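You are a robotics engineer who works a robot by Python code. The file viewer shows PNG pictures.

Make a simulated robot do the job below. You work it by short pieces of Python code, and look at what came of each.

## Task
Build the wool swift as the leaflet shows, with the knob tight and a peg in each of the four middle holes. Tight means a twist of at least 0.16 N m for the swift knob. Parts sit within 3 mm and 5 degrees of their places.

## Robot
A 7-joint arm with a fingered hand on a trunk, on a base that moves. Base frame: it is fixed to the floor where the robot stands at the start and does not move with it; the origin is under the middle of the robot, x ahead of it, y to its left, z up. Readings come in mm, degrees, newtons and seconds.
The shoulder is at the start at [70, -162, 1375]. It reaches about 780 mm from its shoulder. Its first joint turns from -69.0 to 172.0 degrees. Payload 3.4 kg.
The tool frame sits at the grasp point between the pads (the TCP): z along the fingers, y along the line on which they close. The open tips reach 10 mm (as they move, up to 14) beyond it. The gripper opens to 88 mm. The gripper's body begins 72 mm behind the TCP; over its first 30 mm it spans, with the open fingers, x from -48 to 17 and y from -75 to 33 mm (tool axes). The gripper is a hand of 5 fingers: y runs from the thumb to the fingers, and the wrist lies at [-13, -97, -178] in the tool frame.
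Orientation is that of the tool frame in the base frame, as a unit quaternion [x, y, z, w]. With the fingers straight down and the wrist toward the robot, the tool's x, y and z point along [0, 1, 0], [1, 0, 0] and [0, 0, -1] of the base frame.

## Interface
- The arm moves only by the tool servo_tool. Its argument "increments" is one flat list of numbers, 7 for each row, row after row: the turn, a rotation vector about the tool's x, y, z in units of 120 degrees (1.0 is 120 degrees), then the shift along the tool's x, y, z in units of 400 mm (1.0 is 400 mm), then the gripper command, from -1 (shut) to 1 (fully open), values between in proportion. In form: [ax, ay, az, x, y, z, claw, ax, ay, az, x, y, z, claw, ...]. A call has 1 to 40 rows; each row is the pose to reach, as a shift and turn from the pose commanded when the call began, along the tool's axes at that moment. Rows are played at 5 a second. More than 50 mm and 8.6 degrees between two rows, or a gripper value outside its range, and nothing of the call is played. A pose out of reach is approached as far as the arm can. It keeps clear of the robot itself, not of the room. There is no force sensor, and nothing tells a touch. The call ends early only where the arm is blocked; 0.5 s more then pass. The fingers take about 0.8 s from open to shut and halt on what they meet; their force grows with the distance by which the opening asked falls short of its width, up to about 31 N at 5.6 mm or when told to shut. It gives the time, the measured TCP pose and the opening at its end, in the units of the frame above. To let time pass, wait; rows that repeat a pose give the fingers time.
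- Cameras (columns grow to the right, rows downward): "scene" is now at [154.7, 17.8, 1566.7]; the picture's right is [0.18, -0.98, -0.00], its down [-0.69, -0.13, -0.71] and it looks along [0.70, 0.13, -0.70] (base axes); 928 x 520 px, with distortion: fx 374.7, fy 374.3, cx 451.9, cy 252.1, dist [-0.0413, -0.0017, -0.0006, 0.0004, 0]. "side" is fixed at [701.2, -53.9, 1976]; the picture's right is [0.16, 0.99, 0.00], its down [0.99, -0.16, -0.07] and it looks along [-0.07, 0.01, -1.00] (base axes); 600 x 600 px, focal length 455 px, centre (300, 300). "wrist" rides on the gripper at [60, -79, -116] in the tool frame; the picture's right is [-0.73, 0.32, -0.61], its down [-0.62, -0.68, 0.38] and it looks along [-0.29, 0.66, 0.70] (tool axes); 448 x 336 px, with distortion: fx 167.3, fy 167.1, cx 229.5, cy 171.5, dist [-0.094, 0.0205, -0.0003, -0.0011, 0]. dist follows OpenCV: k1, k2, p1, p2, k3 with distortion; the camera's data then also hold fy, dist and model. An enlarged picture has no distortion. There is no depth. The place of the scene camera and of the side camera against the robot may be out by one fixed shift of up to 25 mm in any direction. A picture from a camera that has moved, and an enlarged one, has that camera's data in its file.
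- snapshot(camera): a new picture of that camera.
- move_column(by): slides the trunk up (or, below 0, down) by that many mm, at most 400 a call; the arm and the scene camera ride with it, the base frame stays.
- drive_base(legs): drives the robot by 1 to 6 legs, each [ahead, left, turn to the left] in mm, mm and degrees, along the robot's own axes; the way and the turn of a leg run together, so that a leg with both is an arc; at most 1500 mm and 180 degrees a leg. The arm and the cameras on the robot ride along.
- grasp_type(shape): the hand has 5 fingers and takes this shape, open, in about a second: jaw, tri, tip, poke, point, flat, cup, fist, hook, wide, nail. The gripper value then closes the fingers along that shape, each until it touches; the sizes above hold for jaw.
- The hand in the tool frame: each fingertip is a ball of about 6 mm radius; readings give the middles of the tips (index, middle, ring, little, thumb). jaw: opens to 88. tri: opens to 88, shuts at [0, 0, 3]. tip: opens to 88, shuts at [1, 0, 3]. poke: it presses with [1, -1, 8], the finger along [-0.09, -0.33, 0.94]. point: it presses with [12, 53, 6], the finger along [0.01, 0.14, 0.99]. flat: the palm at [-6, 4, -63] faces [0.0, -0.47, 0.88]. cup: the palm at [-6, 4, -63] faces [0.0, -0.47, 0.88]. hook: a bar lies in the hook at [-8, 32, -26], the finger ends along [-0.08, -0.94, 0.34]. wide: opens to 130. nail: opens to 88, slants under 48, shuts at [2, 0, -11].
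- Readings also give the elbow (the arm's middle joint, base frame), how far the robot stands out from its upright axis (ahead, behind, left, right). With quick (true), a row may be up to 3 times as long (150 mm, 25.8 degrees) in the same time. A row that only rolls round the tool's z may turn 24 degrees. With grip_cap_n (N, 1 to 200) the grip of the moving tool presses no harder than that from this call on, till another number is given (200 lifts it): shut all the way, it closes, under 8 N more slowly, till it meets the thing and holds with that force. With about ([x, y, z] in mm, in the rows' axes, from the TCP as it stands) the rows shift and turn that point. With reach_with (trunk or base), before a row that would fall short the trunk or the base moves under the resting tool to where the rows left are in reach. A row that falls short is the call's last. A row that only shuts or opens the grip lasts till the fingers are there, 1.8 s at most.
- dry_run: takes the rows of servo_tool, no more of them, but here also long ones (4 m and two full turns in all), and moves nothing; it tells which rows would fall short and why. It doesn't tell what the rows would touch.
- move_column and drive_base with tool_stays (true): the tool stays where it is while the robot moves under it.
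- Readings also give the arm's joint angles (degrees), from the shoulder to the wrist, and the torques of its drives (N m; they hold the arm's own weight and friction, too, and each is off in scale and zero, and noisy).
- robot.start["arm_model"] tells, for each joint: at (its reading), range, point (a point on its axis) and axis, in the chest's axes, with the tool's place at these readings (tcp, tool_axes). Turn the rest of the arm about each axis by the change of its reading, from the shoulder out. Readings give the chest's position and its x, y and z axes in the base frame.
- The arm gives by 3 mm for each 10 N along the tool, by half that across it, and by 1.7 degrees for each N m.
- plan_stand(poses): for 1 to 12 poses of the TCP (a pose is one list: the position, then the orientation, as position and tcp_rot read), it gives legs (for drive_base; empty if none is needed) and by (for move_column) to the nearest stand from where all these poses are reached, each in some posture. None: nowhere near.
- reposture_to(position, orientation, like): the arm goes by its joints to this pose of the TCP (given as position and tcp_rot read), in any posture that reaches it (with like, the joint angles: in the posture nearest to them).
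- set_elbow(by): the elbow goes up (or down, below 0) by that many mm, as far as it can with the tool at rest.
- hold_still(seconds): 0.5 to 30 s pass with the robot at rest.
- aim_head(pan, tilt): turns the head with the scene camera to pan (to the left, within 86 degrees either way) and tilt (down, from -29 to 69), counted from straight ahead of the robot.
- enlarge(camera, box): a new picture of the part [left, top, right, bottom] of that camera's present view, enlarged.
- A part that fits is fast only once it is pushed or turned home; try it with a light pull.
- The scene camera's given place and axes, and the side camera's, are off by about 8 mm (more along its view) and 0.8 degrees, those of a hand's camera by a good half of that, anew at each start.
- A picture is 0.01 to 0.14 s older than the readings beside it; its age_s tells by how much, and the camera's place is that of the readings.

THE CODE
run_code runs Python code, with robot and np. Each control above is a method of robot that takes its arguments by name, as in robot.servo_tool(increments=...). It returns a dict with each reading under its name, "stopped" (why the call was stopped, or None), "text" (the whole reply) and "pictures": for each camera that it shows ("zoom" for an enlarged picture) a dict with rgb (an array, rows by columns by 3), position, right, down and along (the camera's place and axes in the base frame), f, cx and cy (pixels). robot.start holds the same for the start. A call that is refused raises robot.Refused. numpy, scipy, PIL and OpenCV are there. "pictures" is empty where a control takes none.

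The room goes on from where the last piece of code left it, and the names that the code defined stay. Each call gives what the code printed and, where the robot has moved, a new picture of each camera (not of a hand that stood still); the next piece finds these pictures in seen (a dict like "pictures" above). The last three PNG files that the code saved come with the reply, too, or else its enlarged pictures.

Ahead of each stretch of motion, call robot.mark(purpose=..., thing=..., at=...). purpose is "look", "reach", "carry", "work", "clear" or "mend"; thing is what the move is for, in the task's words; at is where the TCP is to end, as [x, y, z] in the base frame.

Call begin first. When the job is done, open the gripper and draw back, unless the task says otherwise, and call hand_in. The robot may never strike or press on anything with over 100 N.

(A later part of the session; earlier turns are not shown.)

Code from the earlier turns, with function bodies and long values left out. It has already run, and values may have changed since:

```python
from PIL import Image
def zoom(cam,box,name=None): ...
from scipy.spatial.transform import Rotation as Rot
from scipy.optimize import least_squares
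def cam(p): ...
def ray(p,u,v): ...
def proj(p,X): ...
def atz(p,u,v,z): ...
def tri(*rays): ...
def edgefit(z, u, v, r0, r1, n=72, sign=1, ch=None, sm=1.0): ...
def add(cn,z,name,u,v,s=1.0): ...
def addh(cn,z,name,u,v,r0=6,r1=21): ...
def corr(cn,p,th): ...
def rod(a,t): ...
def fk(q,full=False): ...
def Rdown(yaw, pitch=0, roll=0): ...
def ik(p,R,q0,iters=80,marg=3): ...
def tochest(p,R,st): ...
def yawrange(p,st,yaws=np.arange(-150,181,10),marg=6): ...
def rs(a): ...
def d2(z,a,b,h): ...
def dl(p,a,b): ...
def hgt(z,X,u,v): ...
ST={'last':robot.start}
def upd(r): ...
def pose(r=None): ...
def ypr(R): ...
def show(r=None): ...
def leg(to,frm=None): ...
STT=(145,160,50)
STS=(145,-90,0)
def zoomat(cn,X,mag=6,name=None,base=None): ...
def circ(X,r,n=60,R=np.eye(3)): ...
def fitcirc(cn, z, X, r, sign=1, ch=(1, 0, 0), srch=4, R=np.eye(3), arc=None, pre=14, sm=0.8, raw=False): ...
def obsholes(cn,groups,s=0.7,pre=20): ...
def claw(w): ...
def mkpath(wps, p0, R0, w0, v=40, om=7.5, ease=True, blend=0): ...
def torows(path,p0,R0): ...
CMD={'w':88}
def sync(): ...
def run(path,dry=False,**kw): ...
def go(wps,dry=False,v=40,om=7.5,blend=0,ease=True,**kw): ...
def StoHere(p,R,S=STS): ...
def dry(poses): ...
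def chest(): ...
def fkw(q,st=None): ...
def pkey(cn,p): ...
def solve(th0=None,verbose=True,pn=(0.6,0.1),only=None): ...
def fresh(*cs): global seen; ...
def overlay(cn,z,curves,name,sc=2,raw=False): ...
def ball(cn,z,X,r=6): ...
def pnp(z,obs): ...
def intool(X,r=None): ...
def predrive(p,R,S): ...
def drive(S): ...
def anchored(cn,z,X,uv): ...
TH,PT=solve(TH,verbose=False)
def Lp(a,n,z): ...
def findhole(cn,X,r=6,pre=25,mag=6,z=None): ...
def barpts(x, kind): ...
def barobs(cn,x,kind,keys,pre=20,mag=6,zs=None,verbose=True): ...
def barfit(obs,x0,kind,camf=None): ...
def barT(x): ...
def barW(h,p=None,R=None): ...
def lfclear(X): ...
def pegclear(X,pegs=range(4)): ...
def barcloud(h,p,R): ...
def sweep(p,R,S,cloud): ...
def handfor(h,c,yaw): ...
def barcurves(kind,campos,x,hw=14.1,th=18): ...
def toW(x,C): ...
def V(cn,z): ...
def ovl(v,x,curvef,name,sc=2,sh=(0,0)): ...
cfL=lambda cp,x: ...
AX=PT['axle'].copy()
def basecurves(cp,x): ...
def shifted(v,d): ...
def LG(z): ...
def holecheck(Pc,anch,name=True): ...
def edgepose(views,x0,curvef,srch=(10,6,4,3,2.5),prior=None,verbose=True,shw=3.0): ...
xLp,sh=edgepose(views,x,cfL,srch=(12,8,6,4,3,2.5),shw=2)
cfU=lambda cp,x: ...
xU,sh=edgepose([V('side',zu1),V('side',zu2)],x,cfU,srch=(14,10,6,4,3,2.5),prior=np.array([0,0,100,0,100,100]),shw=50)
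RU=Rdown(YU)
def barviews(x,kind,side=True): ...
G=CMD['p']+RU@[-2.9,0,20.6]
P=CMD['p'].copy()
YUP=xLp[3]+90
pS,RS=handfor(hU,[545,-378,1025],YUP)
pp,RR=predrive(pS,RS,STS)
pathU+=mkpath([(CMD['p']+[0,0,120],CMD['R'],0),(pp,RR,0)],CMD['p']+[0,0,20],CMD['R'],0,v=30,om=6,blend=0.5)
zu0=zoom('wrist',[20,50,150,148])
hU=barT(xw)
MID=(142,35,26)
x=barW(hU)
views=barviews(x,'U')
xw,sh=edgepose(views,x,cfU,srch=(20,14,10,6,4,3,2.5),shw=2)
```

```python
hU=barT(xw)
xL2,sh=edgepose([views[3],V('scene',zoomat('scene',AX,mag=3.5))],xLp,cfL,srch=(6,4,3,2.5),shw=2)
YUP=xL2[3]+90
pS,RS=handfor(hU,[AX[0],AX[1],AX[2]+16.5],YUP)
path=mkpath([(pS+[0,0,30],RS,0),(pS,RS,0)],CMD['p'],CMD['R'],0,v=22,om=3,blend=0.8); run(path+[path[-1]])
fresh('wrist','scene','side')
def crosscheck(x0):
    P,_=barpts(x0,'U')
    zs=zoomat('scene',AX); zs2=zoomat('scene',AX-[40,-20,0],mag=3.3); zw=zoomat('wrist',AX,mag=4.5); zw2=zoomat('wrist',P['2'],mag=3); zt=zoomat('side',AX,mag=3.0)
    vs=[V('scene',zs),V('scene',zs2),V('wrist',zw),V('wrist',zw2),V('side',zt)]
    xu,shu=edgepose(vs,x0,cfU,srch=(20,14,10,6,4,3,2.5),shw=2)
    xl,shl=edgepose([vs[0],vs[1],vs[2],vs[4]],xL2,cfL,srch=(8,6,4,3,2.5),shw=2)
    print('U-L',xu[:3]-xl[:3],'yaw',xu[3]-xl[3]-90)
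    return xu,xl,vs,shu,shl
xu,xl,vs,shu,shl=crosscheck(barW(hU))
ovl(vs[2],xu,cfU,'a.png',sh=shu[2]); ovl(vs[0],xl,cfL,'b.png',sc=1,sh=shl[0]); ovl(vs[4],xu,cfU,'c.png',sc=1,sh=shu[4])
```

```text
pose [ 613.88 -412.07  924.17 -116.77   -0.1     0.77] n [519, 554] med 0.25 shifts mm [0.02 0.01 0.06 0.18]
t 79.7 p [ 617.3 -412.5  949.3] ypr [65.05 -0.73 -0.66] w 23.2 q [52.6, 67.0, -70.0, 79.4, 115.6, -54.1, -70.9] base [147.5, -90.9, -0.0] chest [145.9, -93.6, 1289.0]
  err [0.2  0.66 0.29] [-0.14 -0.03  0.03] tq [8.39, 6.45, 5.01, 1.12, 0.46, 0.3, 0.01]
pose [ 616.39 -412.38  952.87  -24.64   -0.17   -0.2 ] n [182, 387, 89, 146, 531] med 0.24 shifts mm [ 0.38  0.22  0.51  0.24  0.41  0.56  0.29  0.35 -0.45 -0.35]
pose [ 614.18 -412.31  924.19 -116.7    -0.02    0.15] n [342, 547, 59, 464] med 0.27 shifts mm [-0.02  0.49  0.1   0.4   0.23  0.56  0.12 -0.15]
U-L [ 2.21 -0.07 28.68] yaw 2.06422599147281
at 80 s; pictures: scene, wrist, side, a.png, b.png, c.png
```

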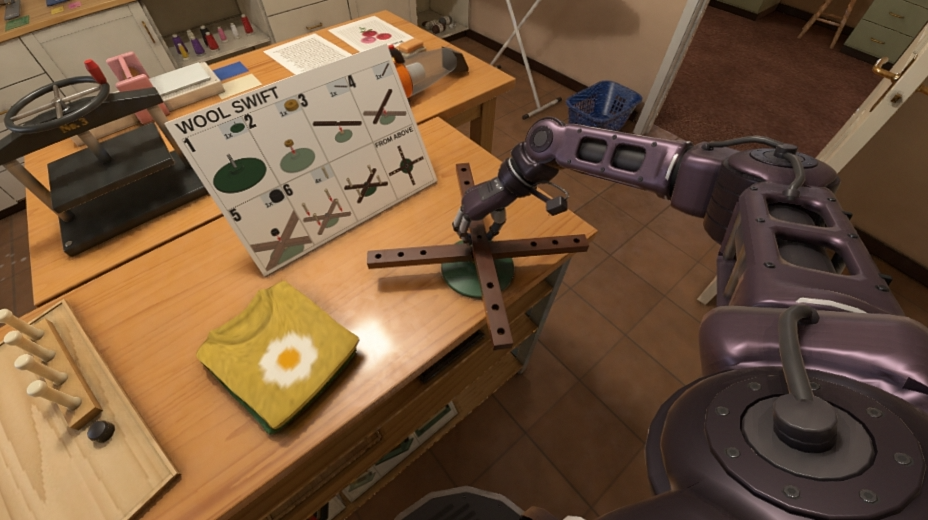

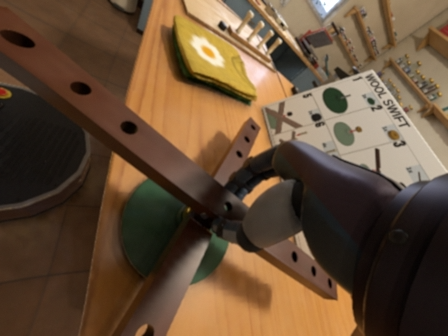

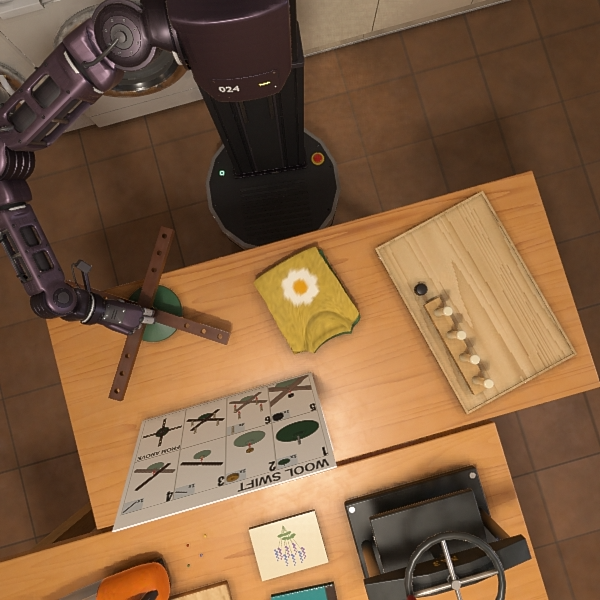

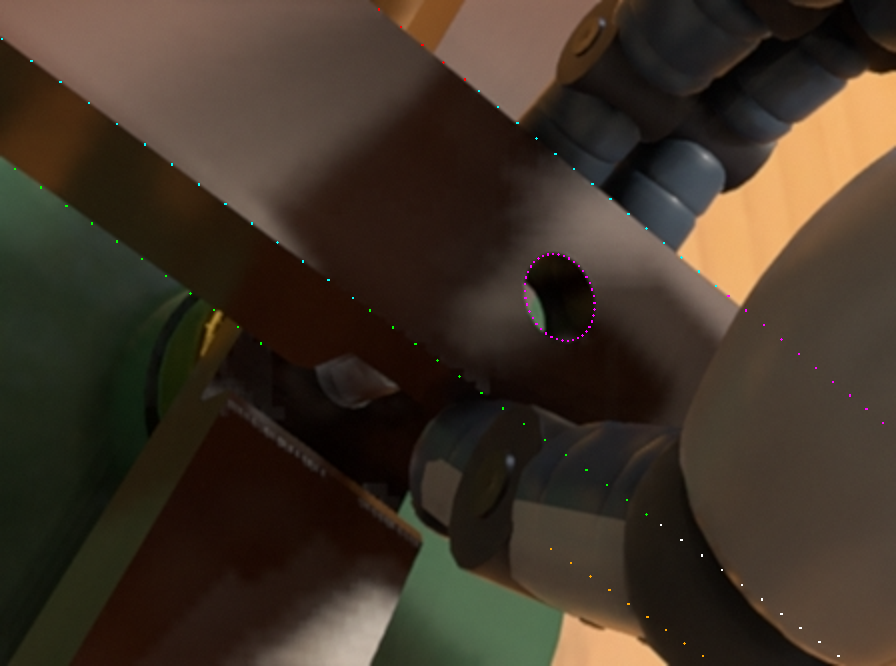

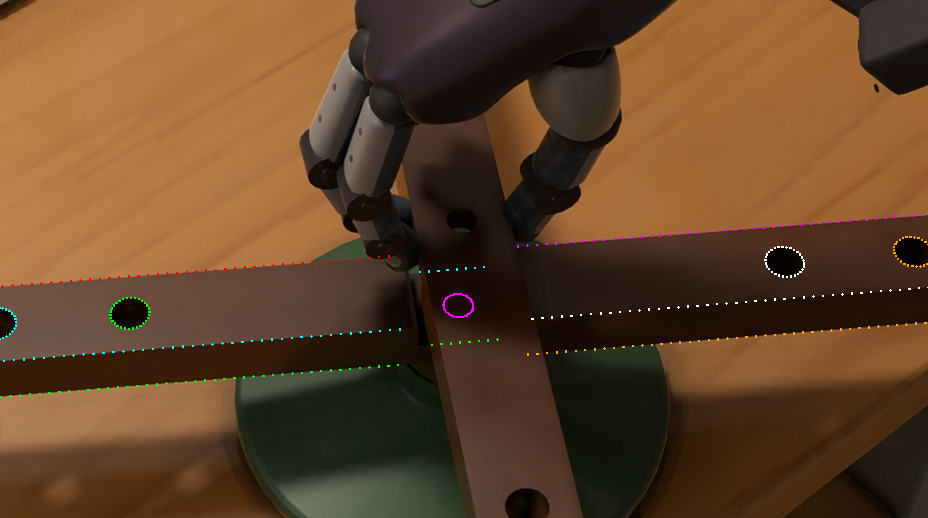

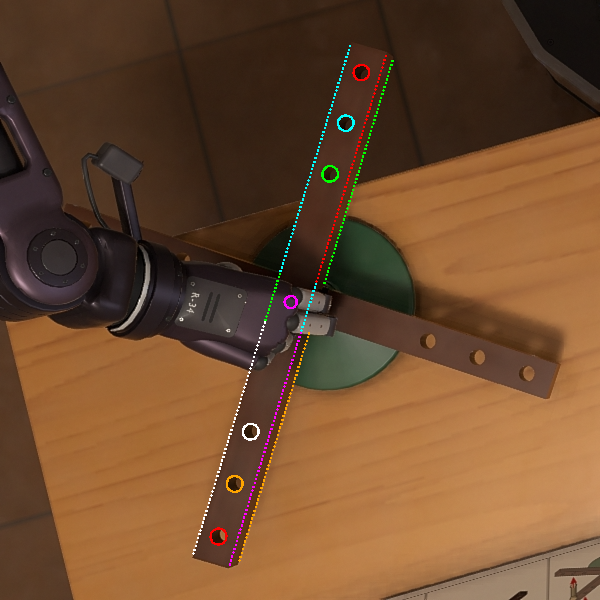

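```python
def nudge(c,d,dyaw,fr=(0.5,1,1),w=0):
    P,R=CMD['p'].copy(),CMD['R']; off=pose()[0]-c; out=[]
    for s in fr:
        Rz=Rot.from_euler('z',dyaw*s,degrees=True).as_matrix(); out.append((P+(Rz@off-off)+np.array(d)*s,Rz@R,w))
    return out
run(nudge(xu[:3],[-1.9,-0.05,-4.5],-2.0,fr=(0.3,0.7,1,1)))
fresh('wrist','scene','side')
xu,xl,vs,shu,shl=crosscheck(np.r_[AX[:2],948.4,-26.6,0,0]); print(xu[:3]-AX)
ovl(vs[2],xu,cfU,'a.png',sh=shu[2]); ovl(vs[0],xu,cfU,'b.png',sc=1,sh=shu[0])
```

```text
t 80.8 p [ 614.7 -413.3  944.2] ypr [63.18 -0.8  -0.4 ] w 22.9 q [51.5, 67.7, -70.1, 80.6, 115.4, -51.8, -69.2] base [147.5, -90.8, -0.0] chest [145.9, -93.6, 1289.0]
  err [-0.49 -0.06 -0.31] [0.04 0.17 0.17] tq [8.91, 5.63, 5.04, 0.62, 0.42, 0.19, 0.07]
pose [ 613.03 -412.36  949.07  -24.82   -0.67   -0.45] n [172, 397, 86, 151, 542] med 0.24 shifts mm [ 0.25  0.51  0.35  0.4   0.61  0.55  0.37  0.27 -0.19 -0.1 ]
pose [ 614.18 -412.28  924.21 -116.7    -0.01    0.19] n [337, 544, 54, 440] med 0.29 shifts mm [ 0.01  0.48  0.13  0.41  0.51  0.45  0.23 -0.12]
U-L [-1.15 -0.08 24.86] yaw 1.881026996924291
[-1.52  0.12 12.47]
at 81 s; pictures: scene, wrist, side, a.png, b.png
```

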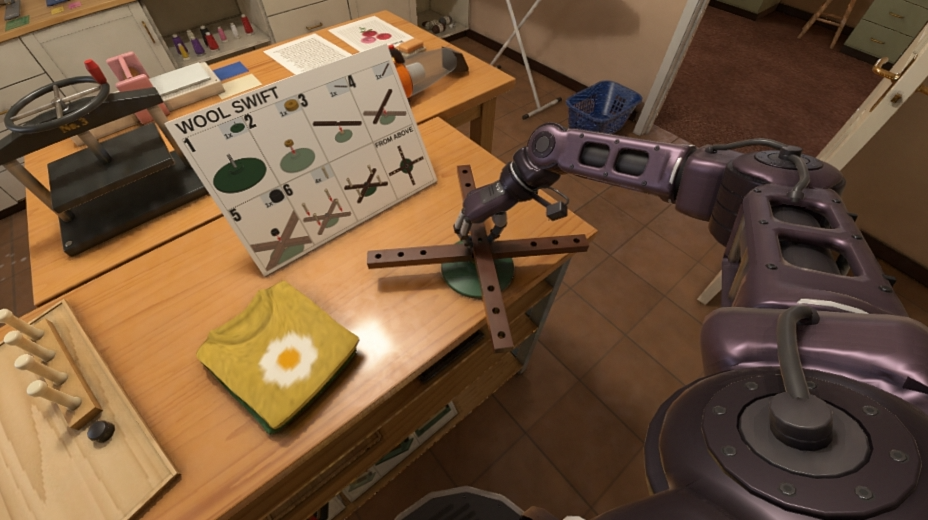

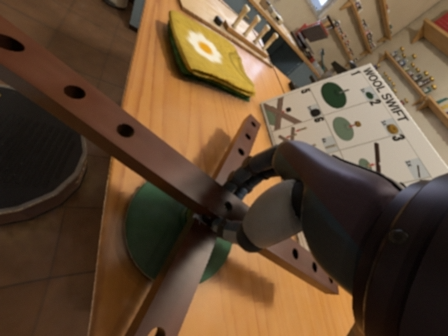

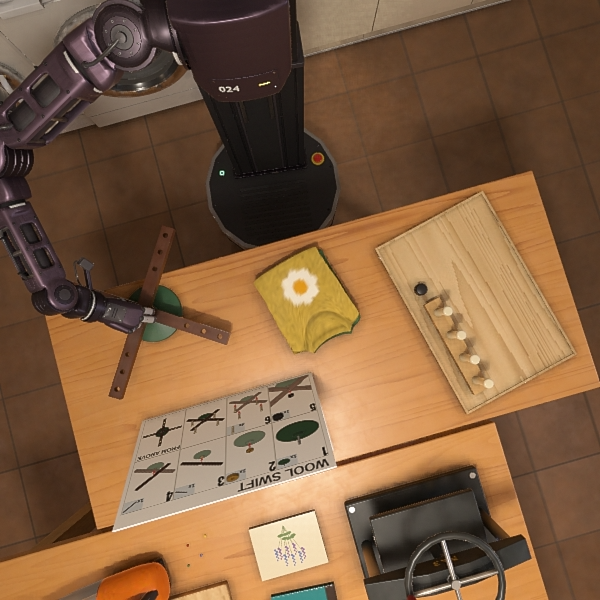

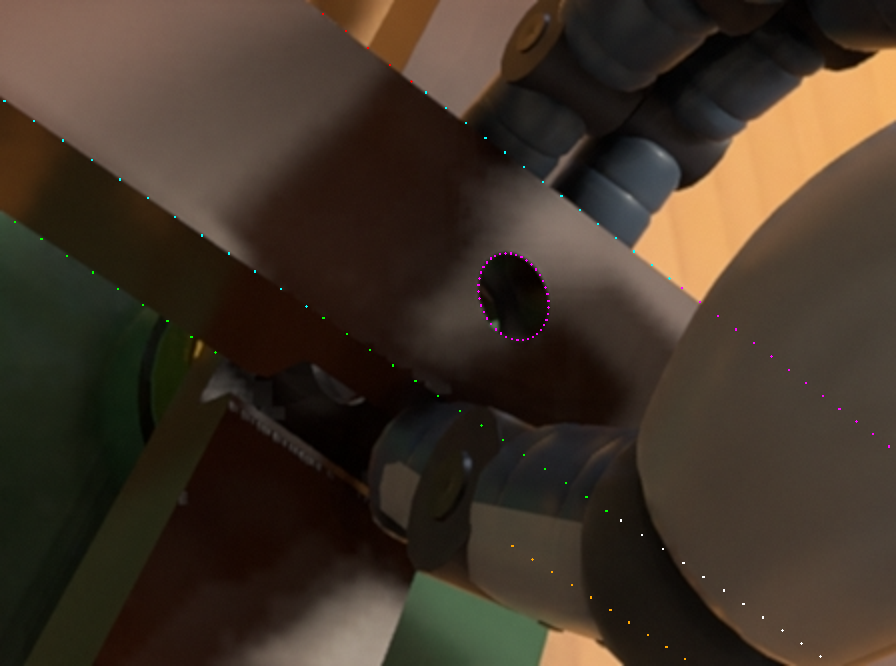

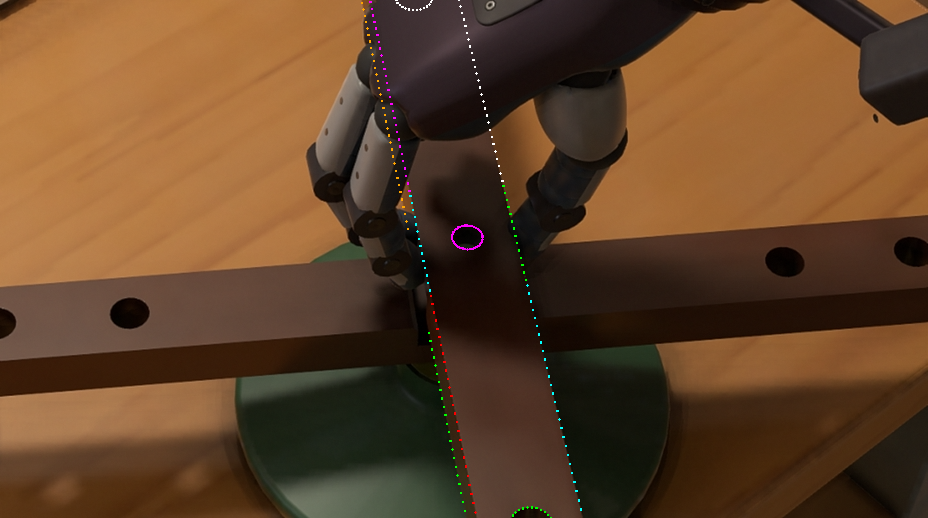

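```python
path=nudge(xu[:3],[0.8,0,-1.5],-1.5,fr=(0.5,1))
P,R,_=path[-1]
run(path+[(P+[0,0,-z],R,0) for z in (2,4,6.5)])
fresh('wrist','scene','side')
xu,xl,vs,shu,shl=crosscheck(np.r_[AX[:2],941,-26,0,0]); print(xu[:3]-AX)
ovl(vs[2],xu,cfU,'a.png',sh=shu[2]); ovl(vs[0],xu,cfU,'b.png',sc=1,sh=shu[0])
```

```text
t 82.1 p [ 616.9 -413.7  936.3] ypr [61.63 -0.97 -0.58] w 22.2 q [50.4, 67.3, -70.1, 80.1, 115.4, -50.2, -68.8] base [147.5, -90.9, -0.0] chest [146.5, -92.6, 1288.4]
  err [ 0.93 -0.42 -0.21] [ 0.11 -0.07  0.11] tq [7.91, 6.07, 4.8, 0.82, 0.53, 0.15, 0.04]
pose [ 613.29 -412.68  940.56  -28.74   -1.57    0.88] n [151, 406, 87, 154, 512] med 0.24 shifts mm [ 0.1   0.45  0.17  0.36  1.05  0.52  0.48  0.1  -0.09 -0.19]
pose [ 614.13 -412.63  924.09 -116.67    0.03    0.26] n [336, 545, 44, 425] med 0.28 shifts mm [-0.31  0.53 -0.16  0.43  0.29  1.55  0.51 -0.01]
U-L [-0.85 -0.05 16.47] yaw -2.067667895296424
[-1.26 -0.19  3.97]
at 82 s; pictures: scene, wrist, side, a.png, b.png
```

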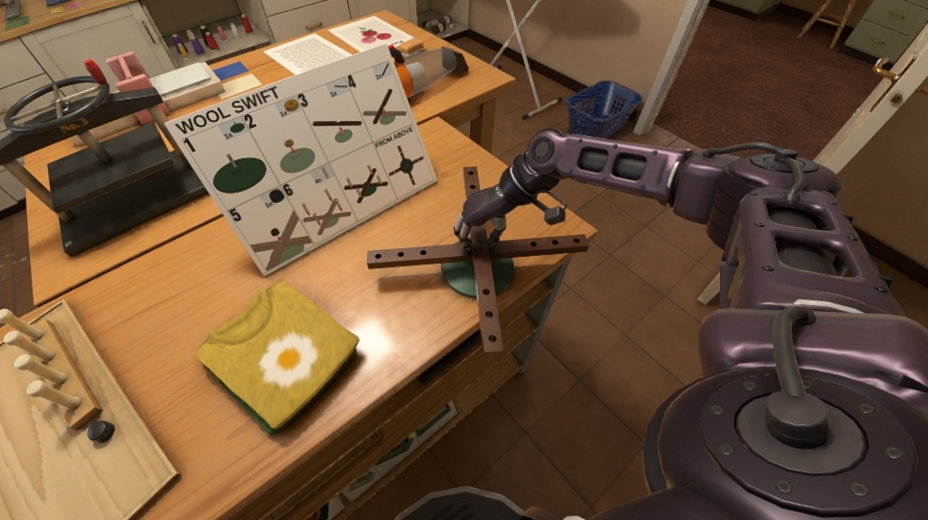

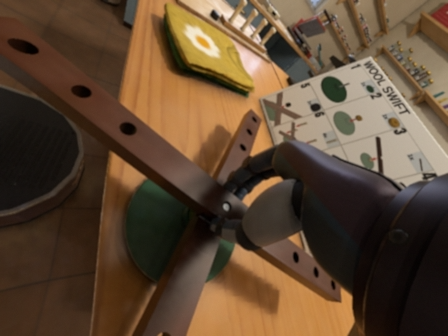

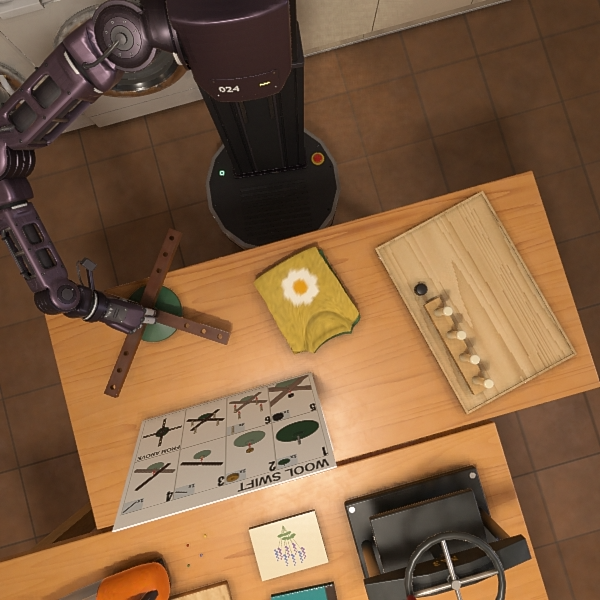

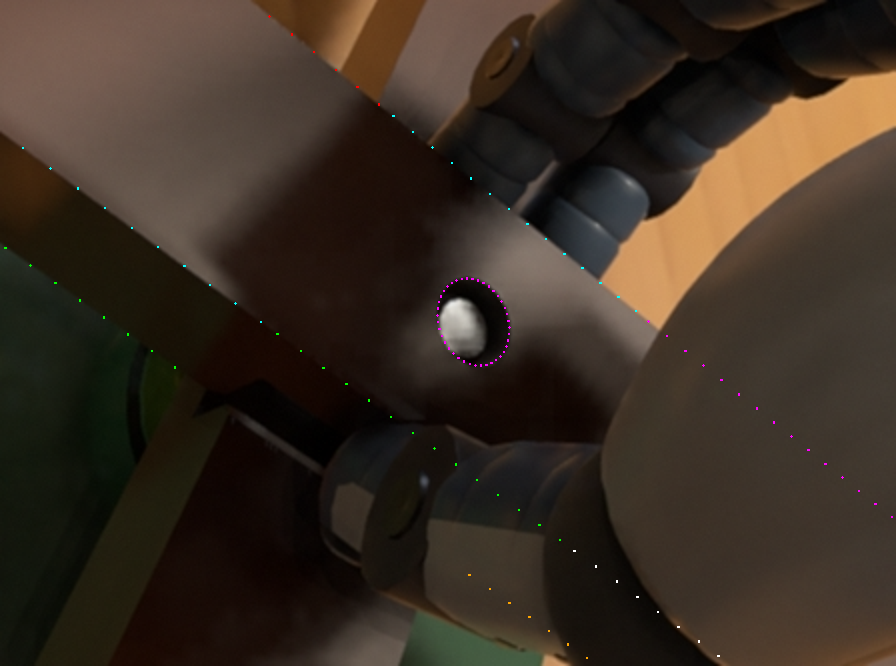

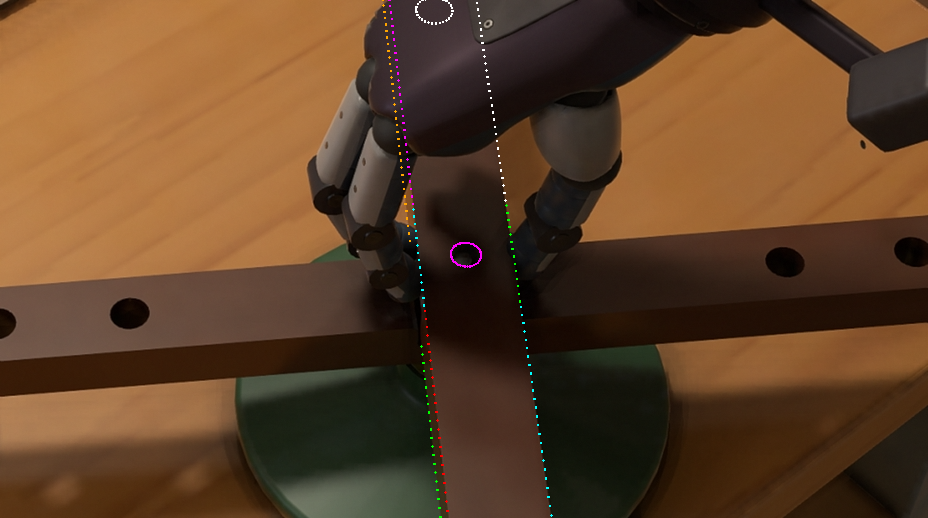

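```python
path=nudge(xu[:3],[0,0,-3],1.0,fr=(0.5,1,1))
run(path)
robot.mark(purpose='clear',thing='second arm',at=[615,-413,965])
P,R=CMD['p'].copy(),CMD['R']
run([(P,R,26),(P,R,44),(P+[0,0,6],R,44),(P+[0,0,22],R,44)])
fresh('wrist','scene','side')
xu,xl,vs,shu,shl=crosscheck(np.r_[AX[:2],926,-27,0,0]); print(xu[:3]-AX)
ovl(vs[2],xu,cfU,'a.png',sh=shu[2]); Image.fromarray(vs[0][1]).save('b.png')
```

```text
t 83.0 p [ 616.  -413.   933.7] ypr [62.35 -1.05 -0.45] w 22.2 q [50.1, 66.9, -69.9, 79.1, 115.9, -50.7, -70.2] base [147.5, -90.8, -0.0] chest [146.6, -92.3, 1288.4]
  err [0.01 0.22 0.19] [ 0.24  0.01 -0.16] tq [7.73, 6.69, 4.22, 0.74, 0.22, -0.01, 0.08]
t 84.8 p [ 614.8 -411.9  953.9] ypr [62.35 -1.05 -0.45] w 44.4 q [51.9, 68.6, -69.2, 82.0, 114.8, -52.3, -67.2] base [147.5, -90.9, -0.0] chest [146.3, -92.4, 1288.4]
  err [-1.19  1.32 -1.61] [ 0.24  0.01 -0.16] tq [8.14, 5.66, 4.61, 0.44, 0.48, 0.17, -0.03]
pose [ 614.58 -411.63  924.53  -27.08    0.4    -0.36] n [170, 390, 91, 177, 554] med 0.25 shifts mm [ 0.51 -0.72  0.78  0.13 -0.28 -0.26 -0.17 -0.14 -0.69  0.06]
pose [ 614.15 -412.42  923.73 -117.64   -0.17    0.23] n [347, 563, 70, 436] med 0.26 shifts mm [-0.15 -0.05 -0.1  -0.13 -0.32  0.14  0.04 -0.11]
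U-L [0.44 0.79 0.8 ] yaw 0.5581838093784484
[  0.04   0.86 -12.06]
at 85 s; pictures: scene, wrist, side, a.png, b.png
```

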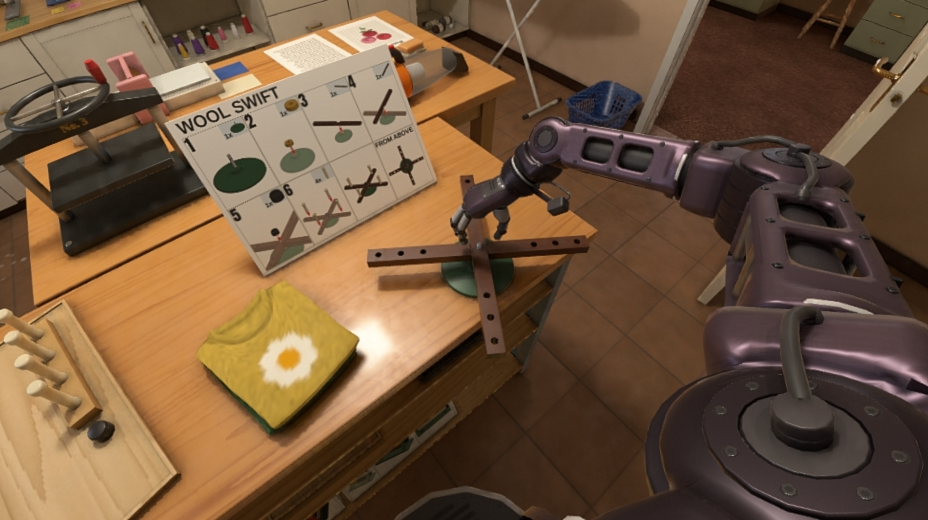

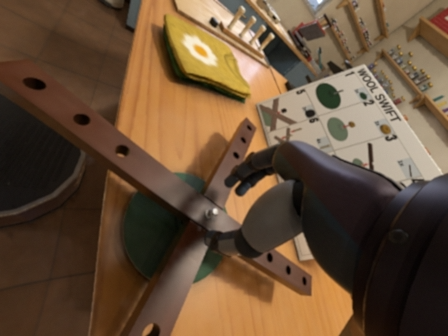

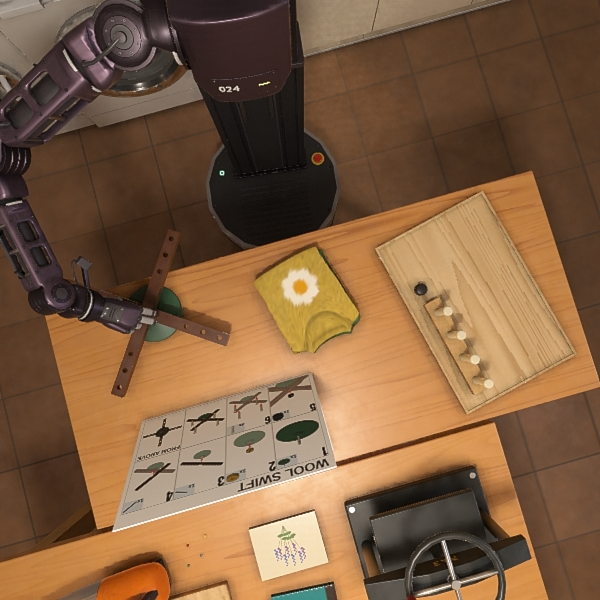

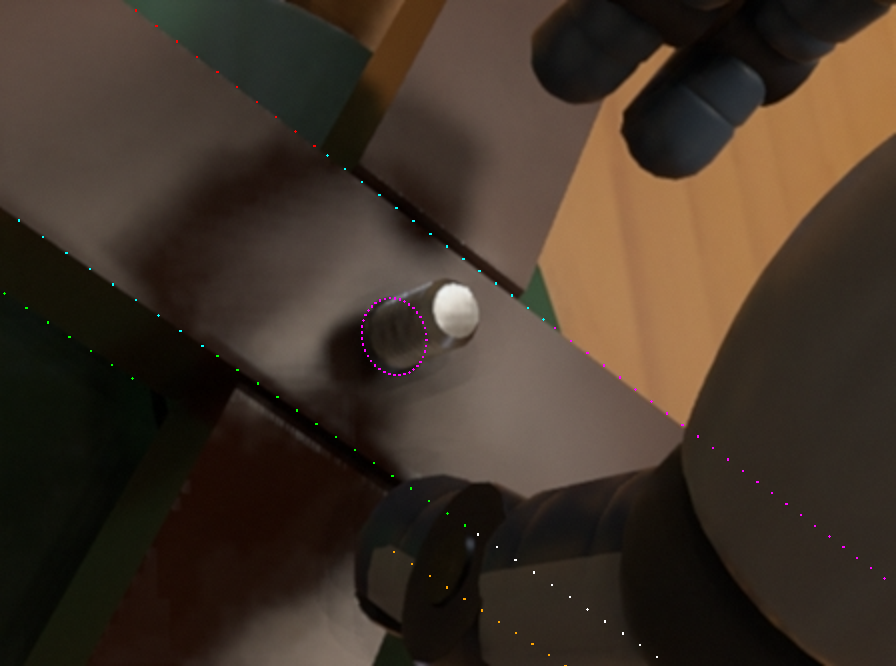

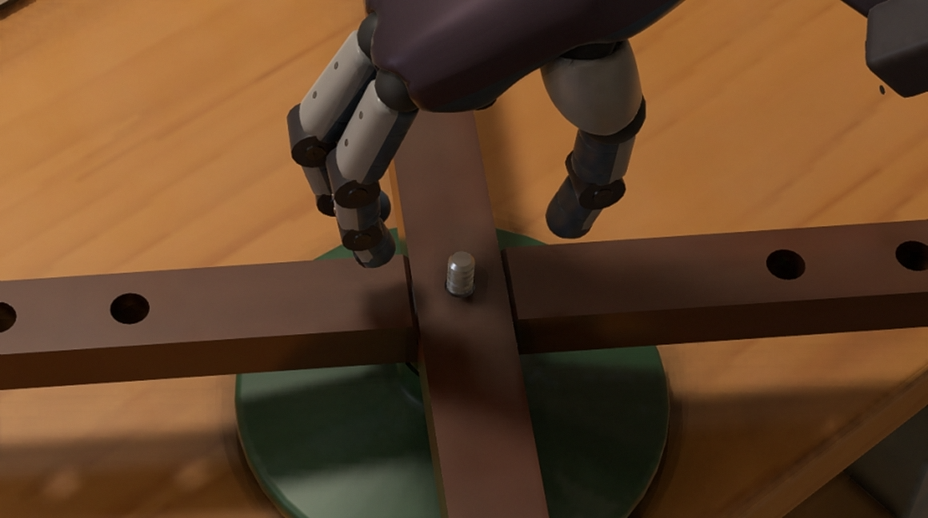

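```python
xUp,xLp=xu.copy(),xl.copy()
TH,PT=solve(TH,verbose=False); K=PT['knob'].copy(); print(K,PT['peg0'],PT['axle'],PT['hub'])
robot.mark(purpose='reach',thing='knob',at=[float(K[0]),float(K[1]),882.])
sync(); CMD['w']=44
RK=Rdown(105)
pp,RR=predrive([K[0]-15,K[1]-5,1000],RK,STT); print(pp,ypr(RR))
go([(CMD['p']+[-10,0,30],CMD['R'],50),(pp,RR,50)],blend=0.6)
drive(STT)
path=mkpath([([K[0]-6,K[1]-2,950],RK,50),([K[0]-2,K[1]-0.5,912],RK,50)],CMD['p'],CMD['R'],50,v=32,blend=0.5); run(path+[path[-1]])
fresh('wrist','scene','side')
zw=zoomat('wrist',K-[0,0,8],mag=5); zs=zoomat('scene',K,name='b.png')
overlay('wrist',zw,[circ(K,13),circ(K-[0,0,16.5],15),circ(K-[0,0,5],15)],'a.png')
print(ST['last']['fingertips'])
```

```text
[656.57 233.52 887.1 ] [715.8  262.17 961.92] [ 614.76 -412.1   936.08] [ 614.52 -412.07  895.4 ]
[ 519.18 -427.25 1000.  ] [55.  0.  0.]
t 86.3 p [ 518.  -428.6 1001.8] ypr [55.09  0.    0.  ] w 49.4 q [46.4, 91.4, -69.7, 108.5, 116.0, -41.4, -56.4] base [147.5, -90.8, -0.0] chest [146.4, -93.7, 1288.1]
  err [-1.18 -1.35  1.8 ] [ 0.   -0.    0.09] tq [4.74, 6.86, 4.69, 0.24, 0.38, 0.24, -0.01]
t 88.9 p [ 652.3  198.6 1001.9] ypr [102.74  -0.01   0.11] w 49.4 q [46.5, 91.2, -69.6, 108.2, 116.1, -41.6, -56.6] base [153.0, 149.3, 47.3] chest [152.2, 149.2, 1288.7]
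t 90.5 p [654.1 233.6 911.5] ypr [104.82  -0.14   0.21] w 49.4 q [40.3, 77.1, -71.7, 95.6, 113.6, -36.3, -63.1] base [153.1, 149.3, 47.3] chest [151.8, 150.5, 1288.5]
  err [-0.47  0.58 -0.5 ] [ 0.08  0.24 -0.18] tq [6.43, 8.29, 4.14, 1.1, 0.21, 0.34, 0.07]
[[6.8, 30.2, 4.3], [-8.4, 30.3, 3.1], [-21.1, -6.0, -47.3], [-29.9, -6.8, -51.5], [-0.6, -32.4, 2.1]]
at 91 s; pictures: scene, wrist, side, b.png, a.png
```

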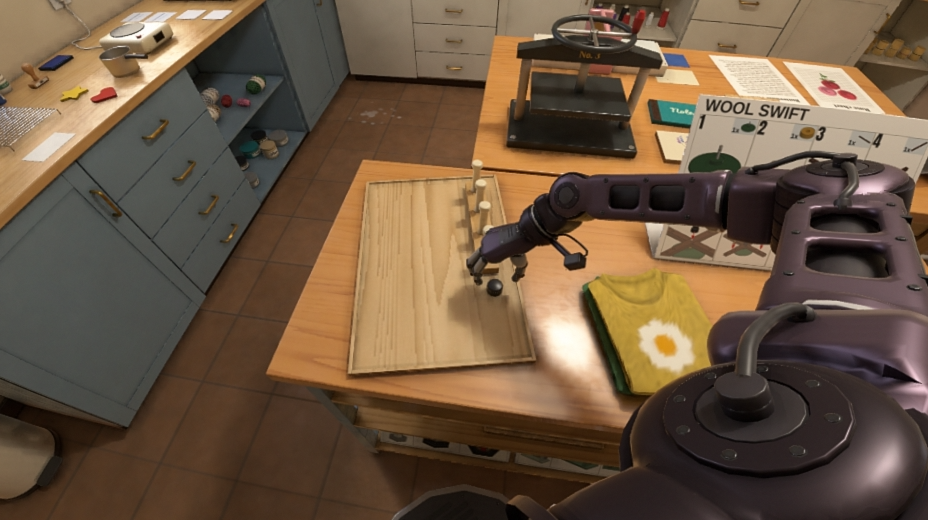

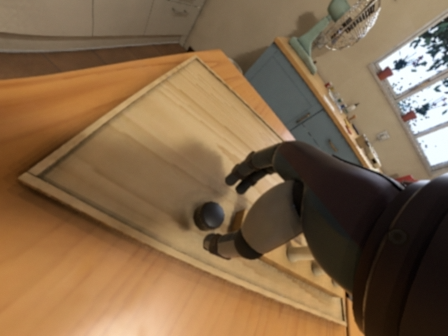

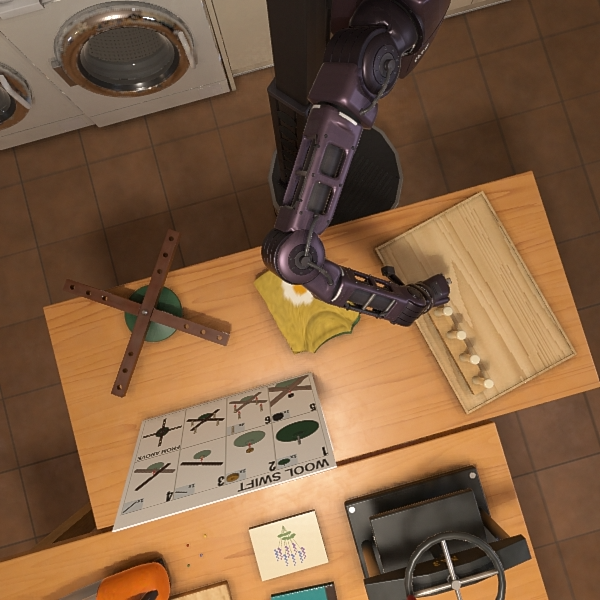

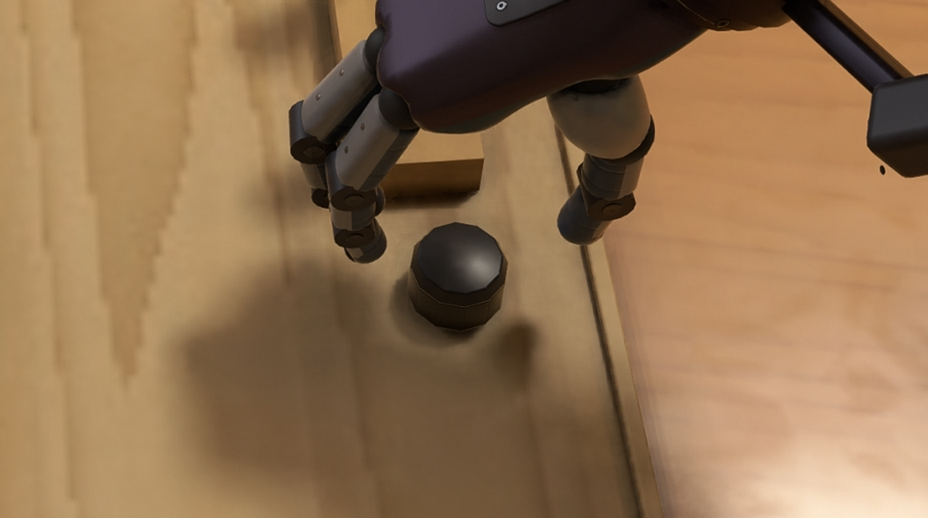

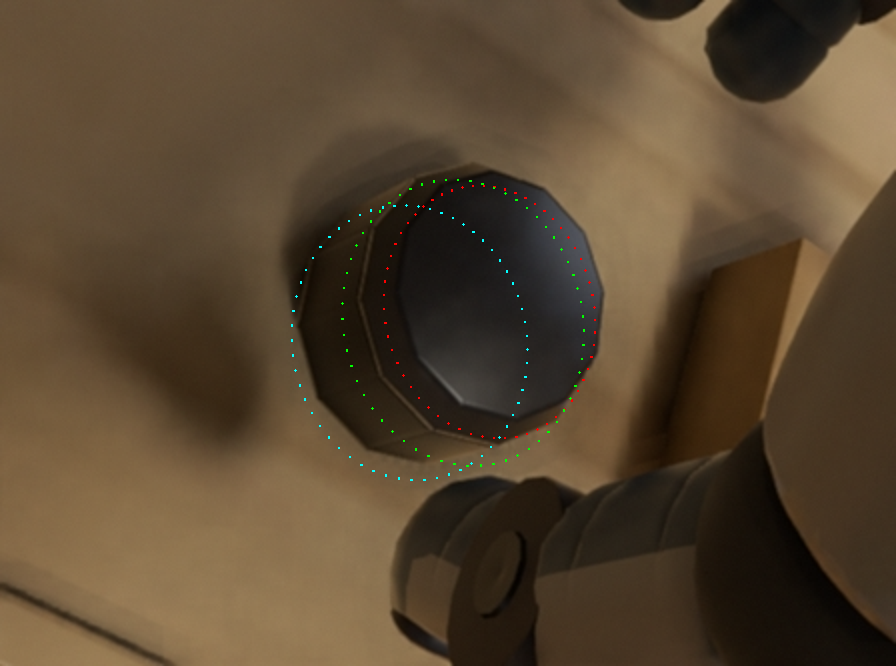

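```python
top=np.array([(491,170),(544,189),(585,232),(604,292),(597,354),(564,399),(514,418),(461,403),(417,355),(398,292),(408,230),(441,187)])/2
sho={0:(471,163),11:(416,181),10:(373,228),9:(360,300),8:(380,375),7:(433,429),6:(497,445)}
bot={10:(312,256),9:(298,326),8:(317,398),7:(366,447),6:(424,462)}
cw=corr('wrist',zw,TH); cs=corr('scene',zs,TH)
def kf(y):
    c=y[:3]; v=lambda k,r,dz:c+[r*np.cos(y[3]-k*np.pi/6),r*np.sin(y[3]-k*np.pi/6),-dz]
    r=[(proj(cw,v(k,y[4],0))[0]-top[k]) for k in range(12)]+[proj(cw,v(k,y[5],y[6]))[0]-np.array(u)/2 for k,u in sho.items()]+[proj(cw,v(k,y[5],y[7]))[0]-np.array(u)/2 for k,u in bot.items()]
    r.append((proj(cs,c)[0]-[459,258.5])*2)
    return np.concatenate(r)
a0=atz(cw,*top[0],887)-K
s=least_squares(kf,np.r_[K,np.arctan2(a0[1],a0[0]),12.5,15,4,17]); print(s.x,np.abs(s.fun).max(),s.fun[-2:],intool(s.x[:3])); KD=s.x.copy()
```

```text
[655.68 234.6  888.77   2.41  12.73  14.67   3.89  17.81] 4.3291690768703575 [-1.14 -4.33] [-1.86  0.5  22.72]
at 91 s; pictures: none, as the robot has not moved
```

```python
P=CMD['p'].copy(); G=P+RK@[-1.4,0,28.2]
run([(P+(G-P)*[0.5,0.5,0.35],RK,50),(P+(G-P)*[1,1,0.75],RK,50),(G,RK,50),(G,RK,50),(G,RK,36),(G,RK,0),(G,RK,0)],grip_cap_n=15)
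print(ST['last']['fingertips'])
fresh('wrist','scene','side')
def knobcurves(cp,x):
    R=Rot.from_euler('ZYX',x[3:6],degrees=True).as_matrix(); cl=R.T@(cp-x[:3]); a=np.arctan2(cl[1],cl[0]); C=[]
    for k in range(12):
        a0,a1=k*np.pi/6,(k+1)*np.pi/6; am=(a0+a1)/2
        e=lambda r,z:np.array([[r*(np.cos(a0)*(1-t)+np.cos(a1)*t),r*(np.sin(a0)*(1-t)+np.sin(a1)*t),z] for t in np.linspace(.12,.88,6)])
        C.append(e(12.75,0))
        if np.cos(am-a)>0.15: C+=[e(14.75,-3.9),e(14.75,-17.9)]
    return C
xk=np.r_[KD[:3],np.degrees(KD[3]),0,0]
def knobviews(x):
    return [V('wrist',zoomat('wrist',x[:3]-[0,0,9],mag=5.5)),V('scene',zoomat('scene',x[:3]))]
vs=knobviews(xk); xk2,sh=edgepose(vs,xk,knobcurves,srch=(12,8,6,4,3,2.5),prior=np.array([0,0,0,0,1,1]),shw=1); print(intool(xk2[:3]))
ovl(vs[0],xk2,knobcurves,'a.png',sh=sh[0]); ovl(vs[1],xk2,knobcurves,'b.png',sh=sh[1],sc=1)
```

```text
t 93.7 p [656.1 232.9 881.9] ypr [104.82  -0.14   0.21] w 21.9 q [37.4, 73.7, -71.6, 90.9, 115.3, -34.6, -67.6] base [153.1, 149.3, 47.3] chest [151.8, 150.5, 1288.5]
  err [ 0.18 -0.48 -1.9 ] [ 0.08  0.24 -0.18] tq [5.89, 7.78, 4.12, 0.93, 0.28, 0.24, 0.04]
[[7.7, 16.0, 2.9], [-7.3, 17.9, 3.1], [-21.2, -5.7, -49.9], [-29.5, -7.6, -55.0], [0.2, -16.8, 1.8]]
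pose [656.26 232.43 890.69 139.17   0.77  -0.06] n [102, 125] med 0.45 shifts mm [ 0.03  1.   -1.52  0.68]
[-0.   -0.47 -8.79]
at 94 s; pictures: scene, wrist, side, a.png, b.png
```

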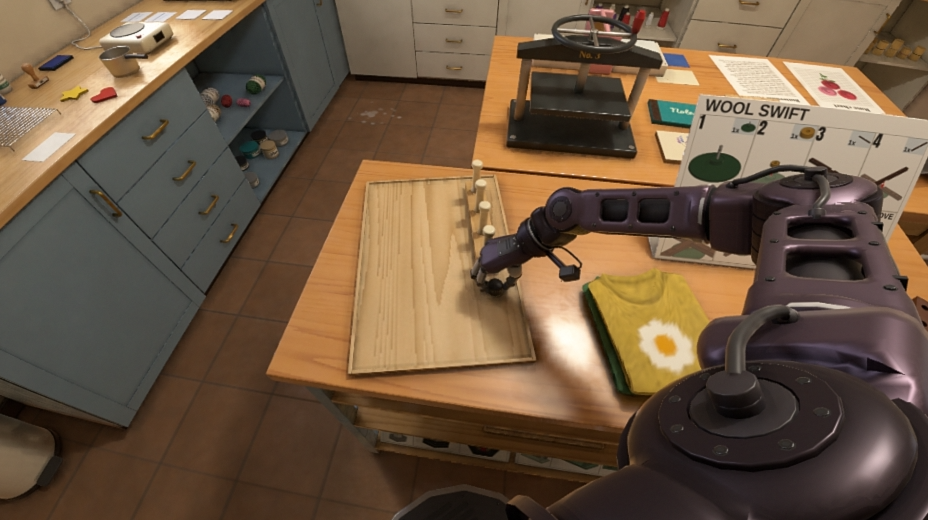

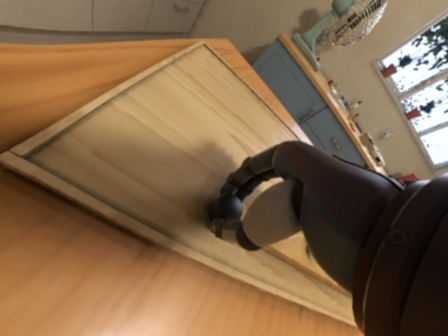

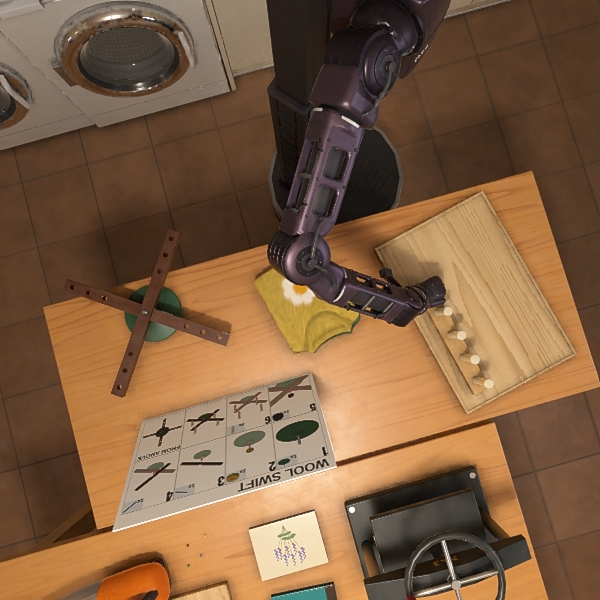

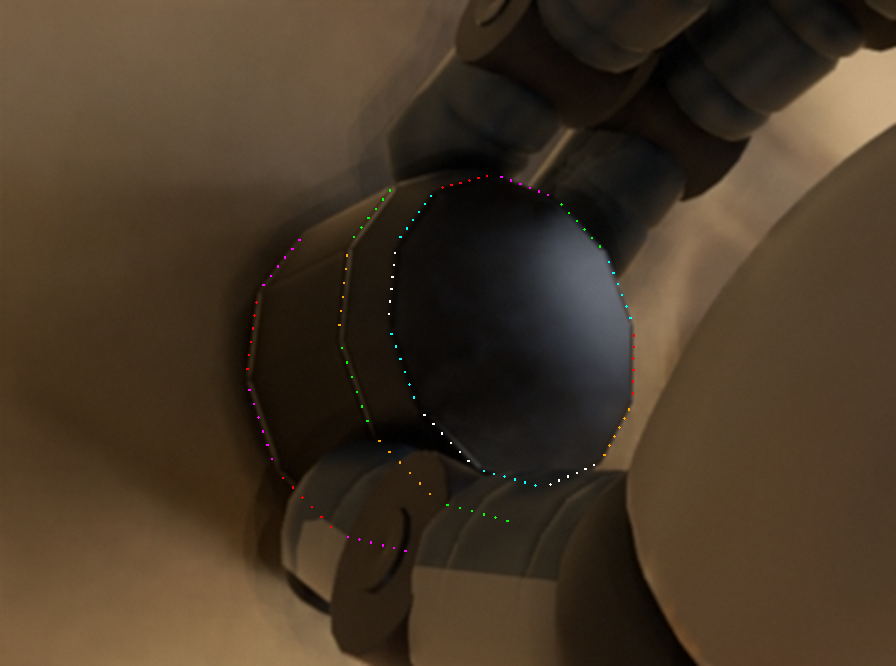

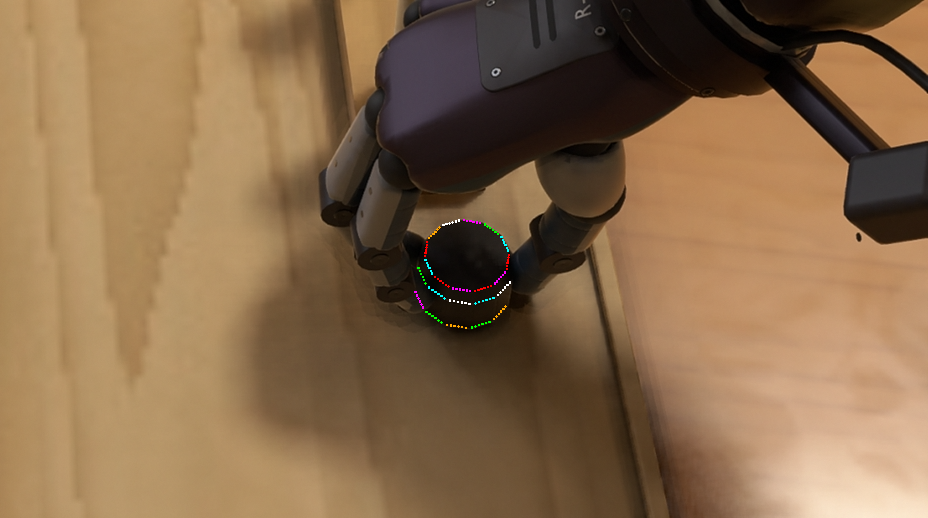

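```python
hK=barT(xk2)
AX=PT['axle'].copy(); AX[:2]=(PT['hub'][:2]+PT['axle'][:2])/2; HUB=np.r_[AX[:2],PT['hub'][2]]
robot.mark(purpose='carry',thing='knob',at=[float(AX[0]),float(AX[1]),945.])
sync(); CMD['w']=0
pp,RR=predrive([AX[0],AX[1],1000],Rdown(60),STS); print(pp,ypr(RR))
P=CMD['p'].copy()
path=[(P+[-0.5,0,8],RK,0)]+mkpath([(P+[-8,-2,50],RK,0),(P+[-5,5,112],RK,0),(pp,RR,0)],P+[-0.5,0,8],RK,0,v=34,blend=0.5)
run(path)
drive(STS)
fresh('wrist','scene','side')
x=barW(hK); vs=knobviews(x); xk,sh=edgepose(vs,x,knobcurves,srch=(14,10,8,6,4,3,2.5),prior=np.array([0,0,0,0,.3,.3]),shw=4); print(intool(xk[:3]))
ovl(vs[0],xk,knobcurves,'a.png',sh=sh[0]); ovl(vs[1],xk,knobcurves,'b.png',sh=sh[1],sc=1)
zw=zoomat('wrist',AX,name='c.png'); zs=zoomat('scene',AX); print(proj(corr('wrist',zw,TH),AX),proj(corr('scene',zs,TH),AX))
```

```text
[ 708.3   276.02 1000.  ] [107.3   0.    0. ]
t 96.4 p [ 707.8  276.3 1002.5] ypr [107.61   0.15  -0.21] w 20.9 q [53.8, 71.9, -64.6, 87.2, 110.6, -56.9, -58.1] base [153.1, 149.3, 47.3] chest [151.6, 150.4, 1292.4]
  err [-0.5   0.28  2.5 ] [-0.08 -0.24  0.31] tq [7.71, 5.44, 4.97, 0.71, 0.36, 0.33, 0.04]
t 99.2 p [ 614.3 -406.9 1001.4] ypr [60.93  0.19 -0.17] w 21.2 q [53.8, 71.8, -64.6, 87.3, 110.5, -56.9, -58.0] base [141.8, -88.1, 0.9] chest [141.3, -89.3, 1291.1]
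pose [ 614.   -408.04 1008.91   93.96    0.71   -1.11] n [97, 118] med 0.42 shifts mm [ 0.11  0.07 -0.11  0.16]
[-0.31 -1.17 -7.51]
[[227.55 161.19]] [[464.15 258.82]]
at 99 s; pictures: scene, wrist, side, a.png, b.png, c.png
```

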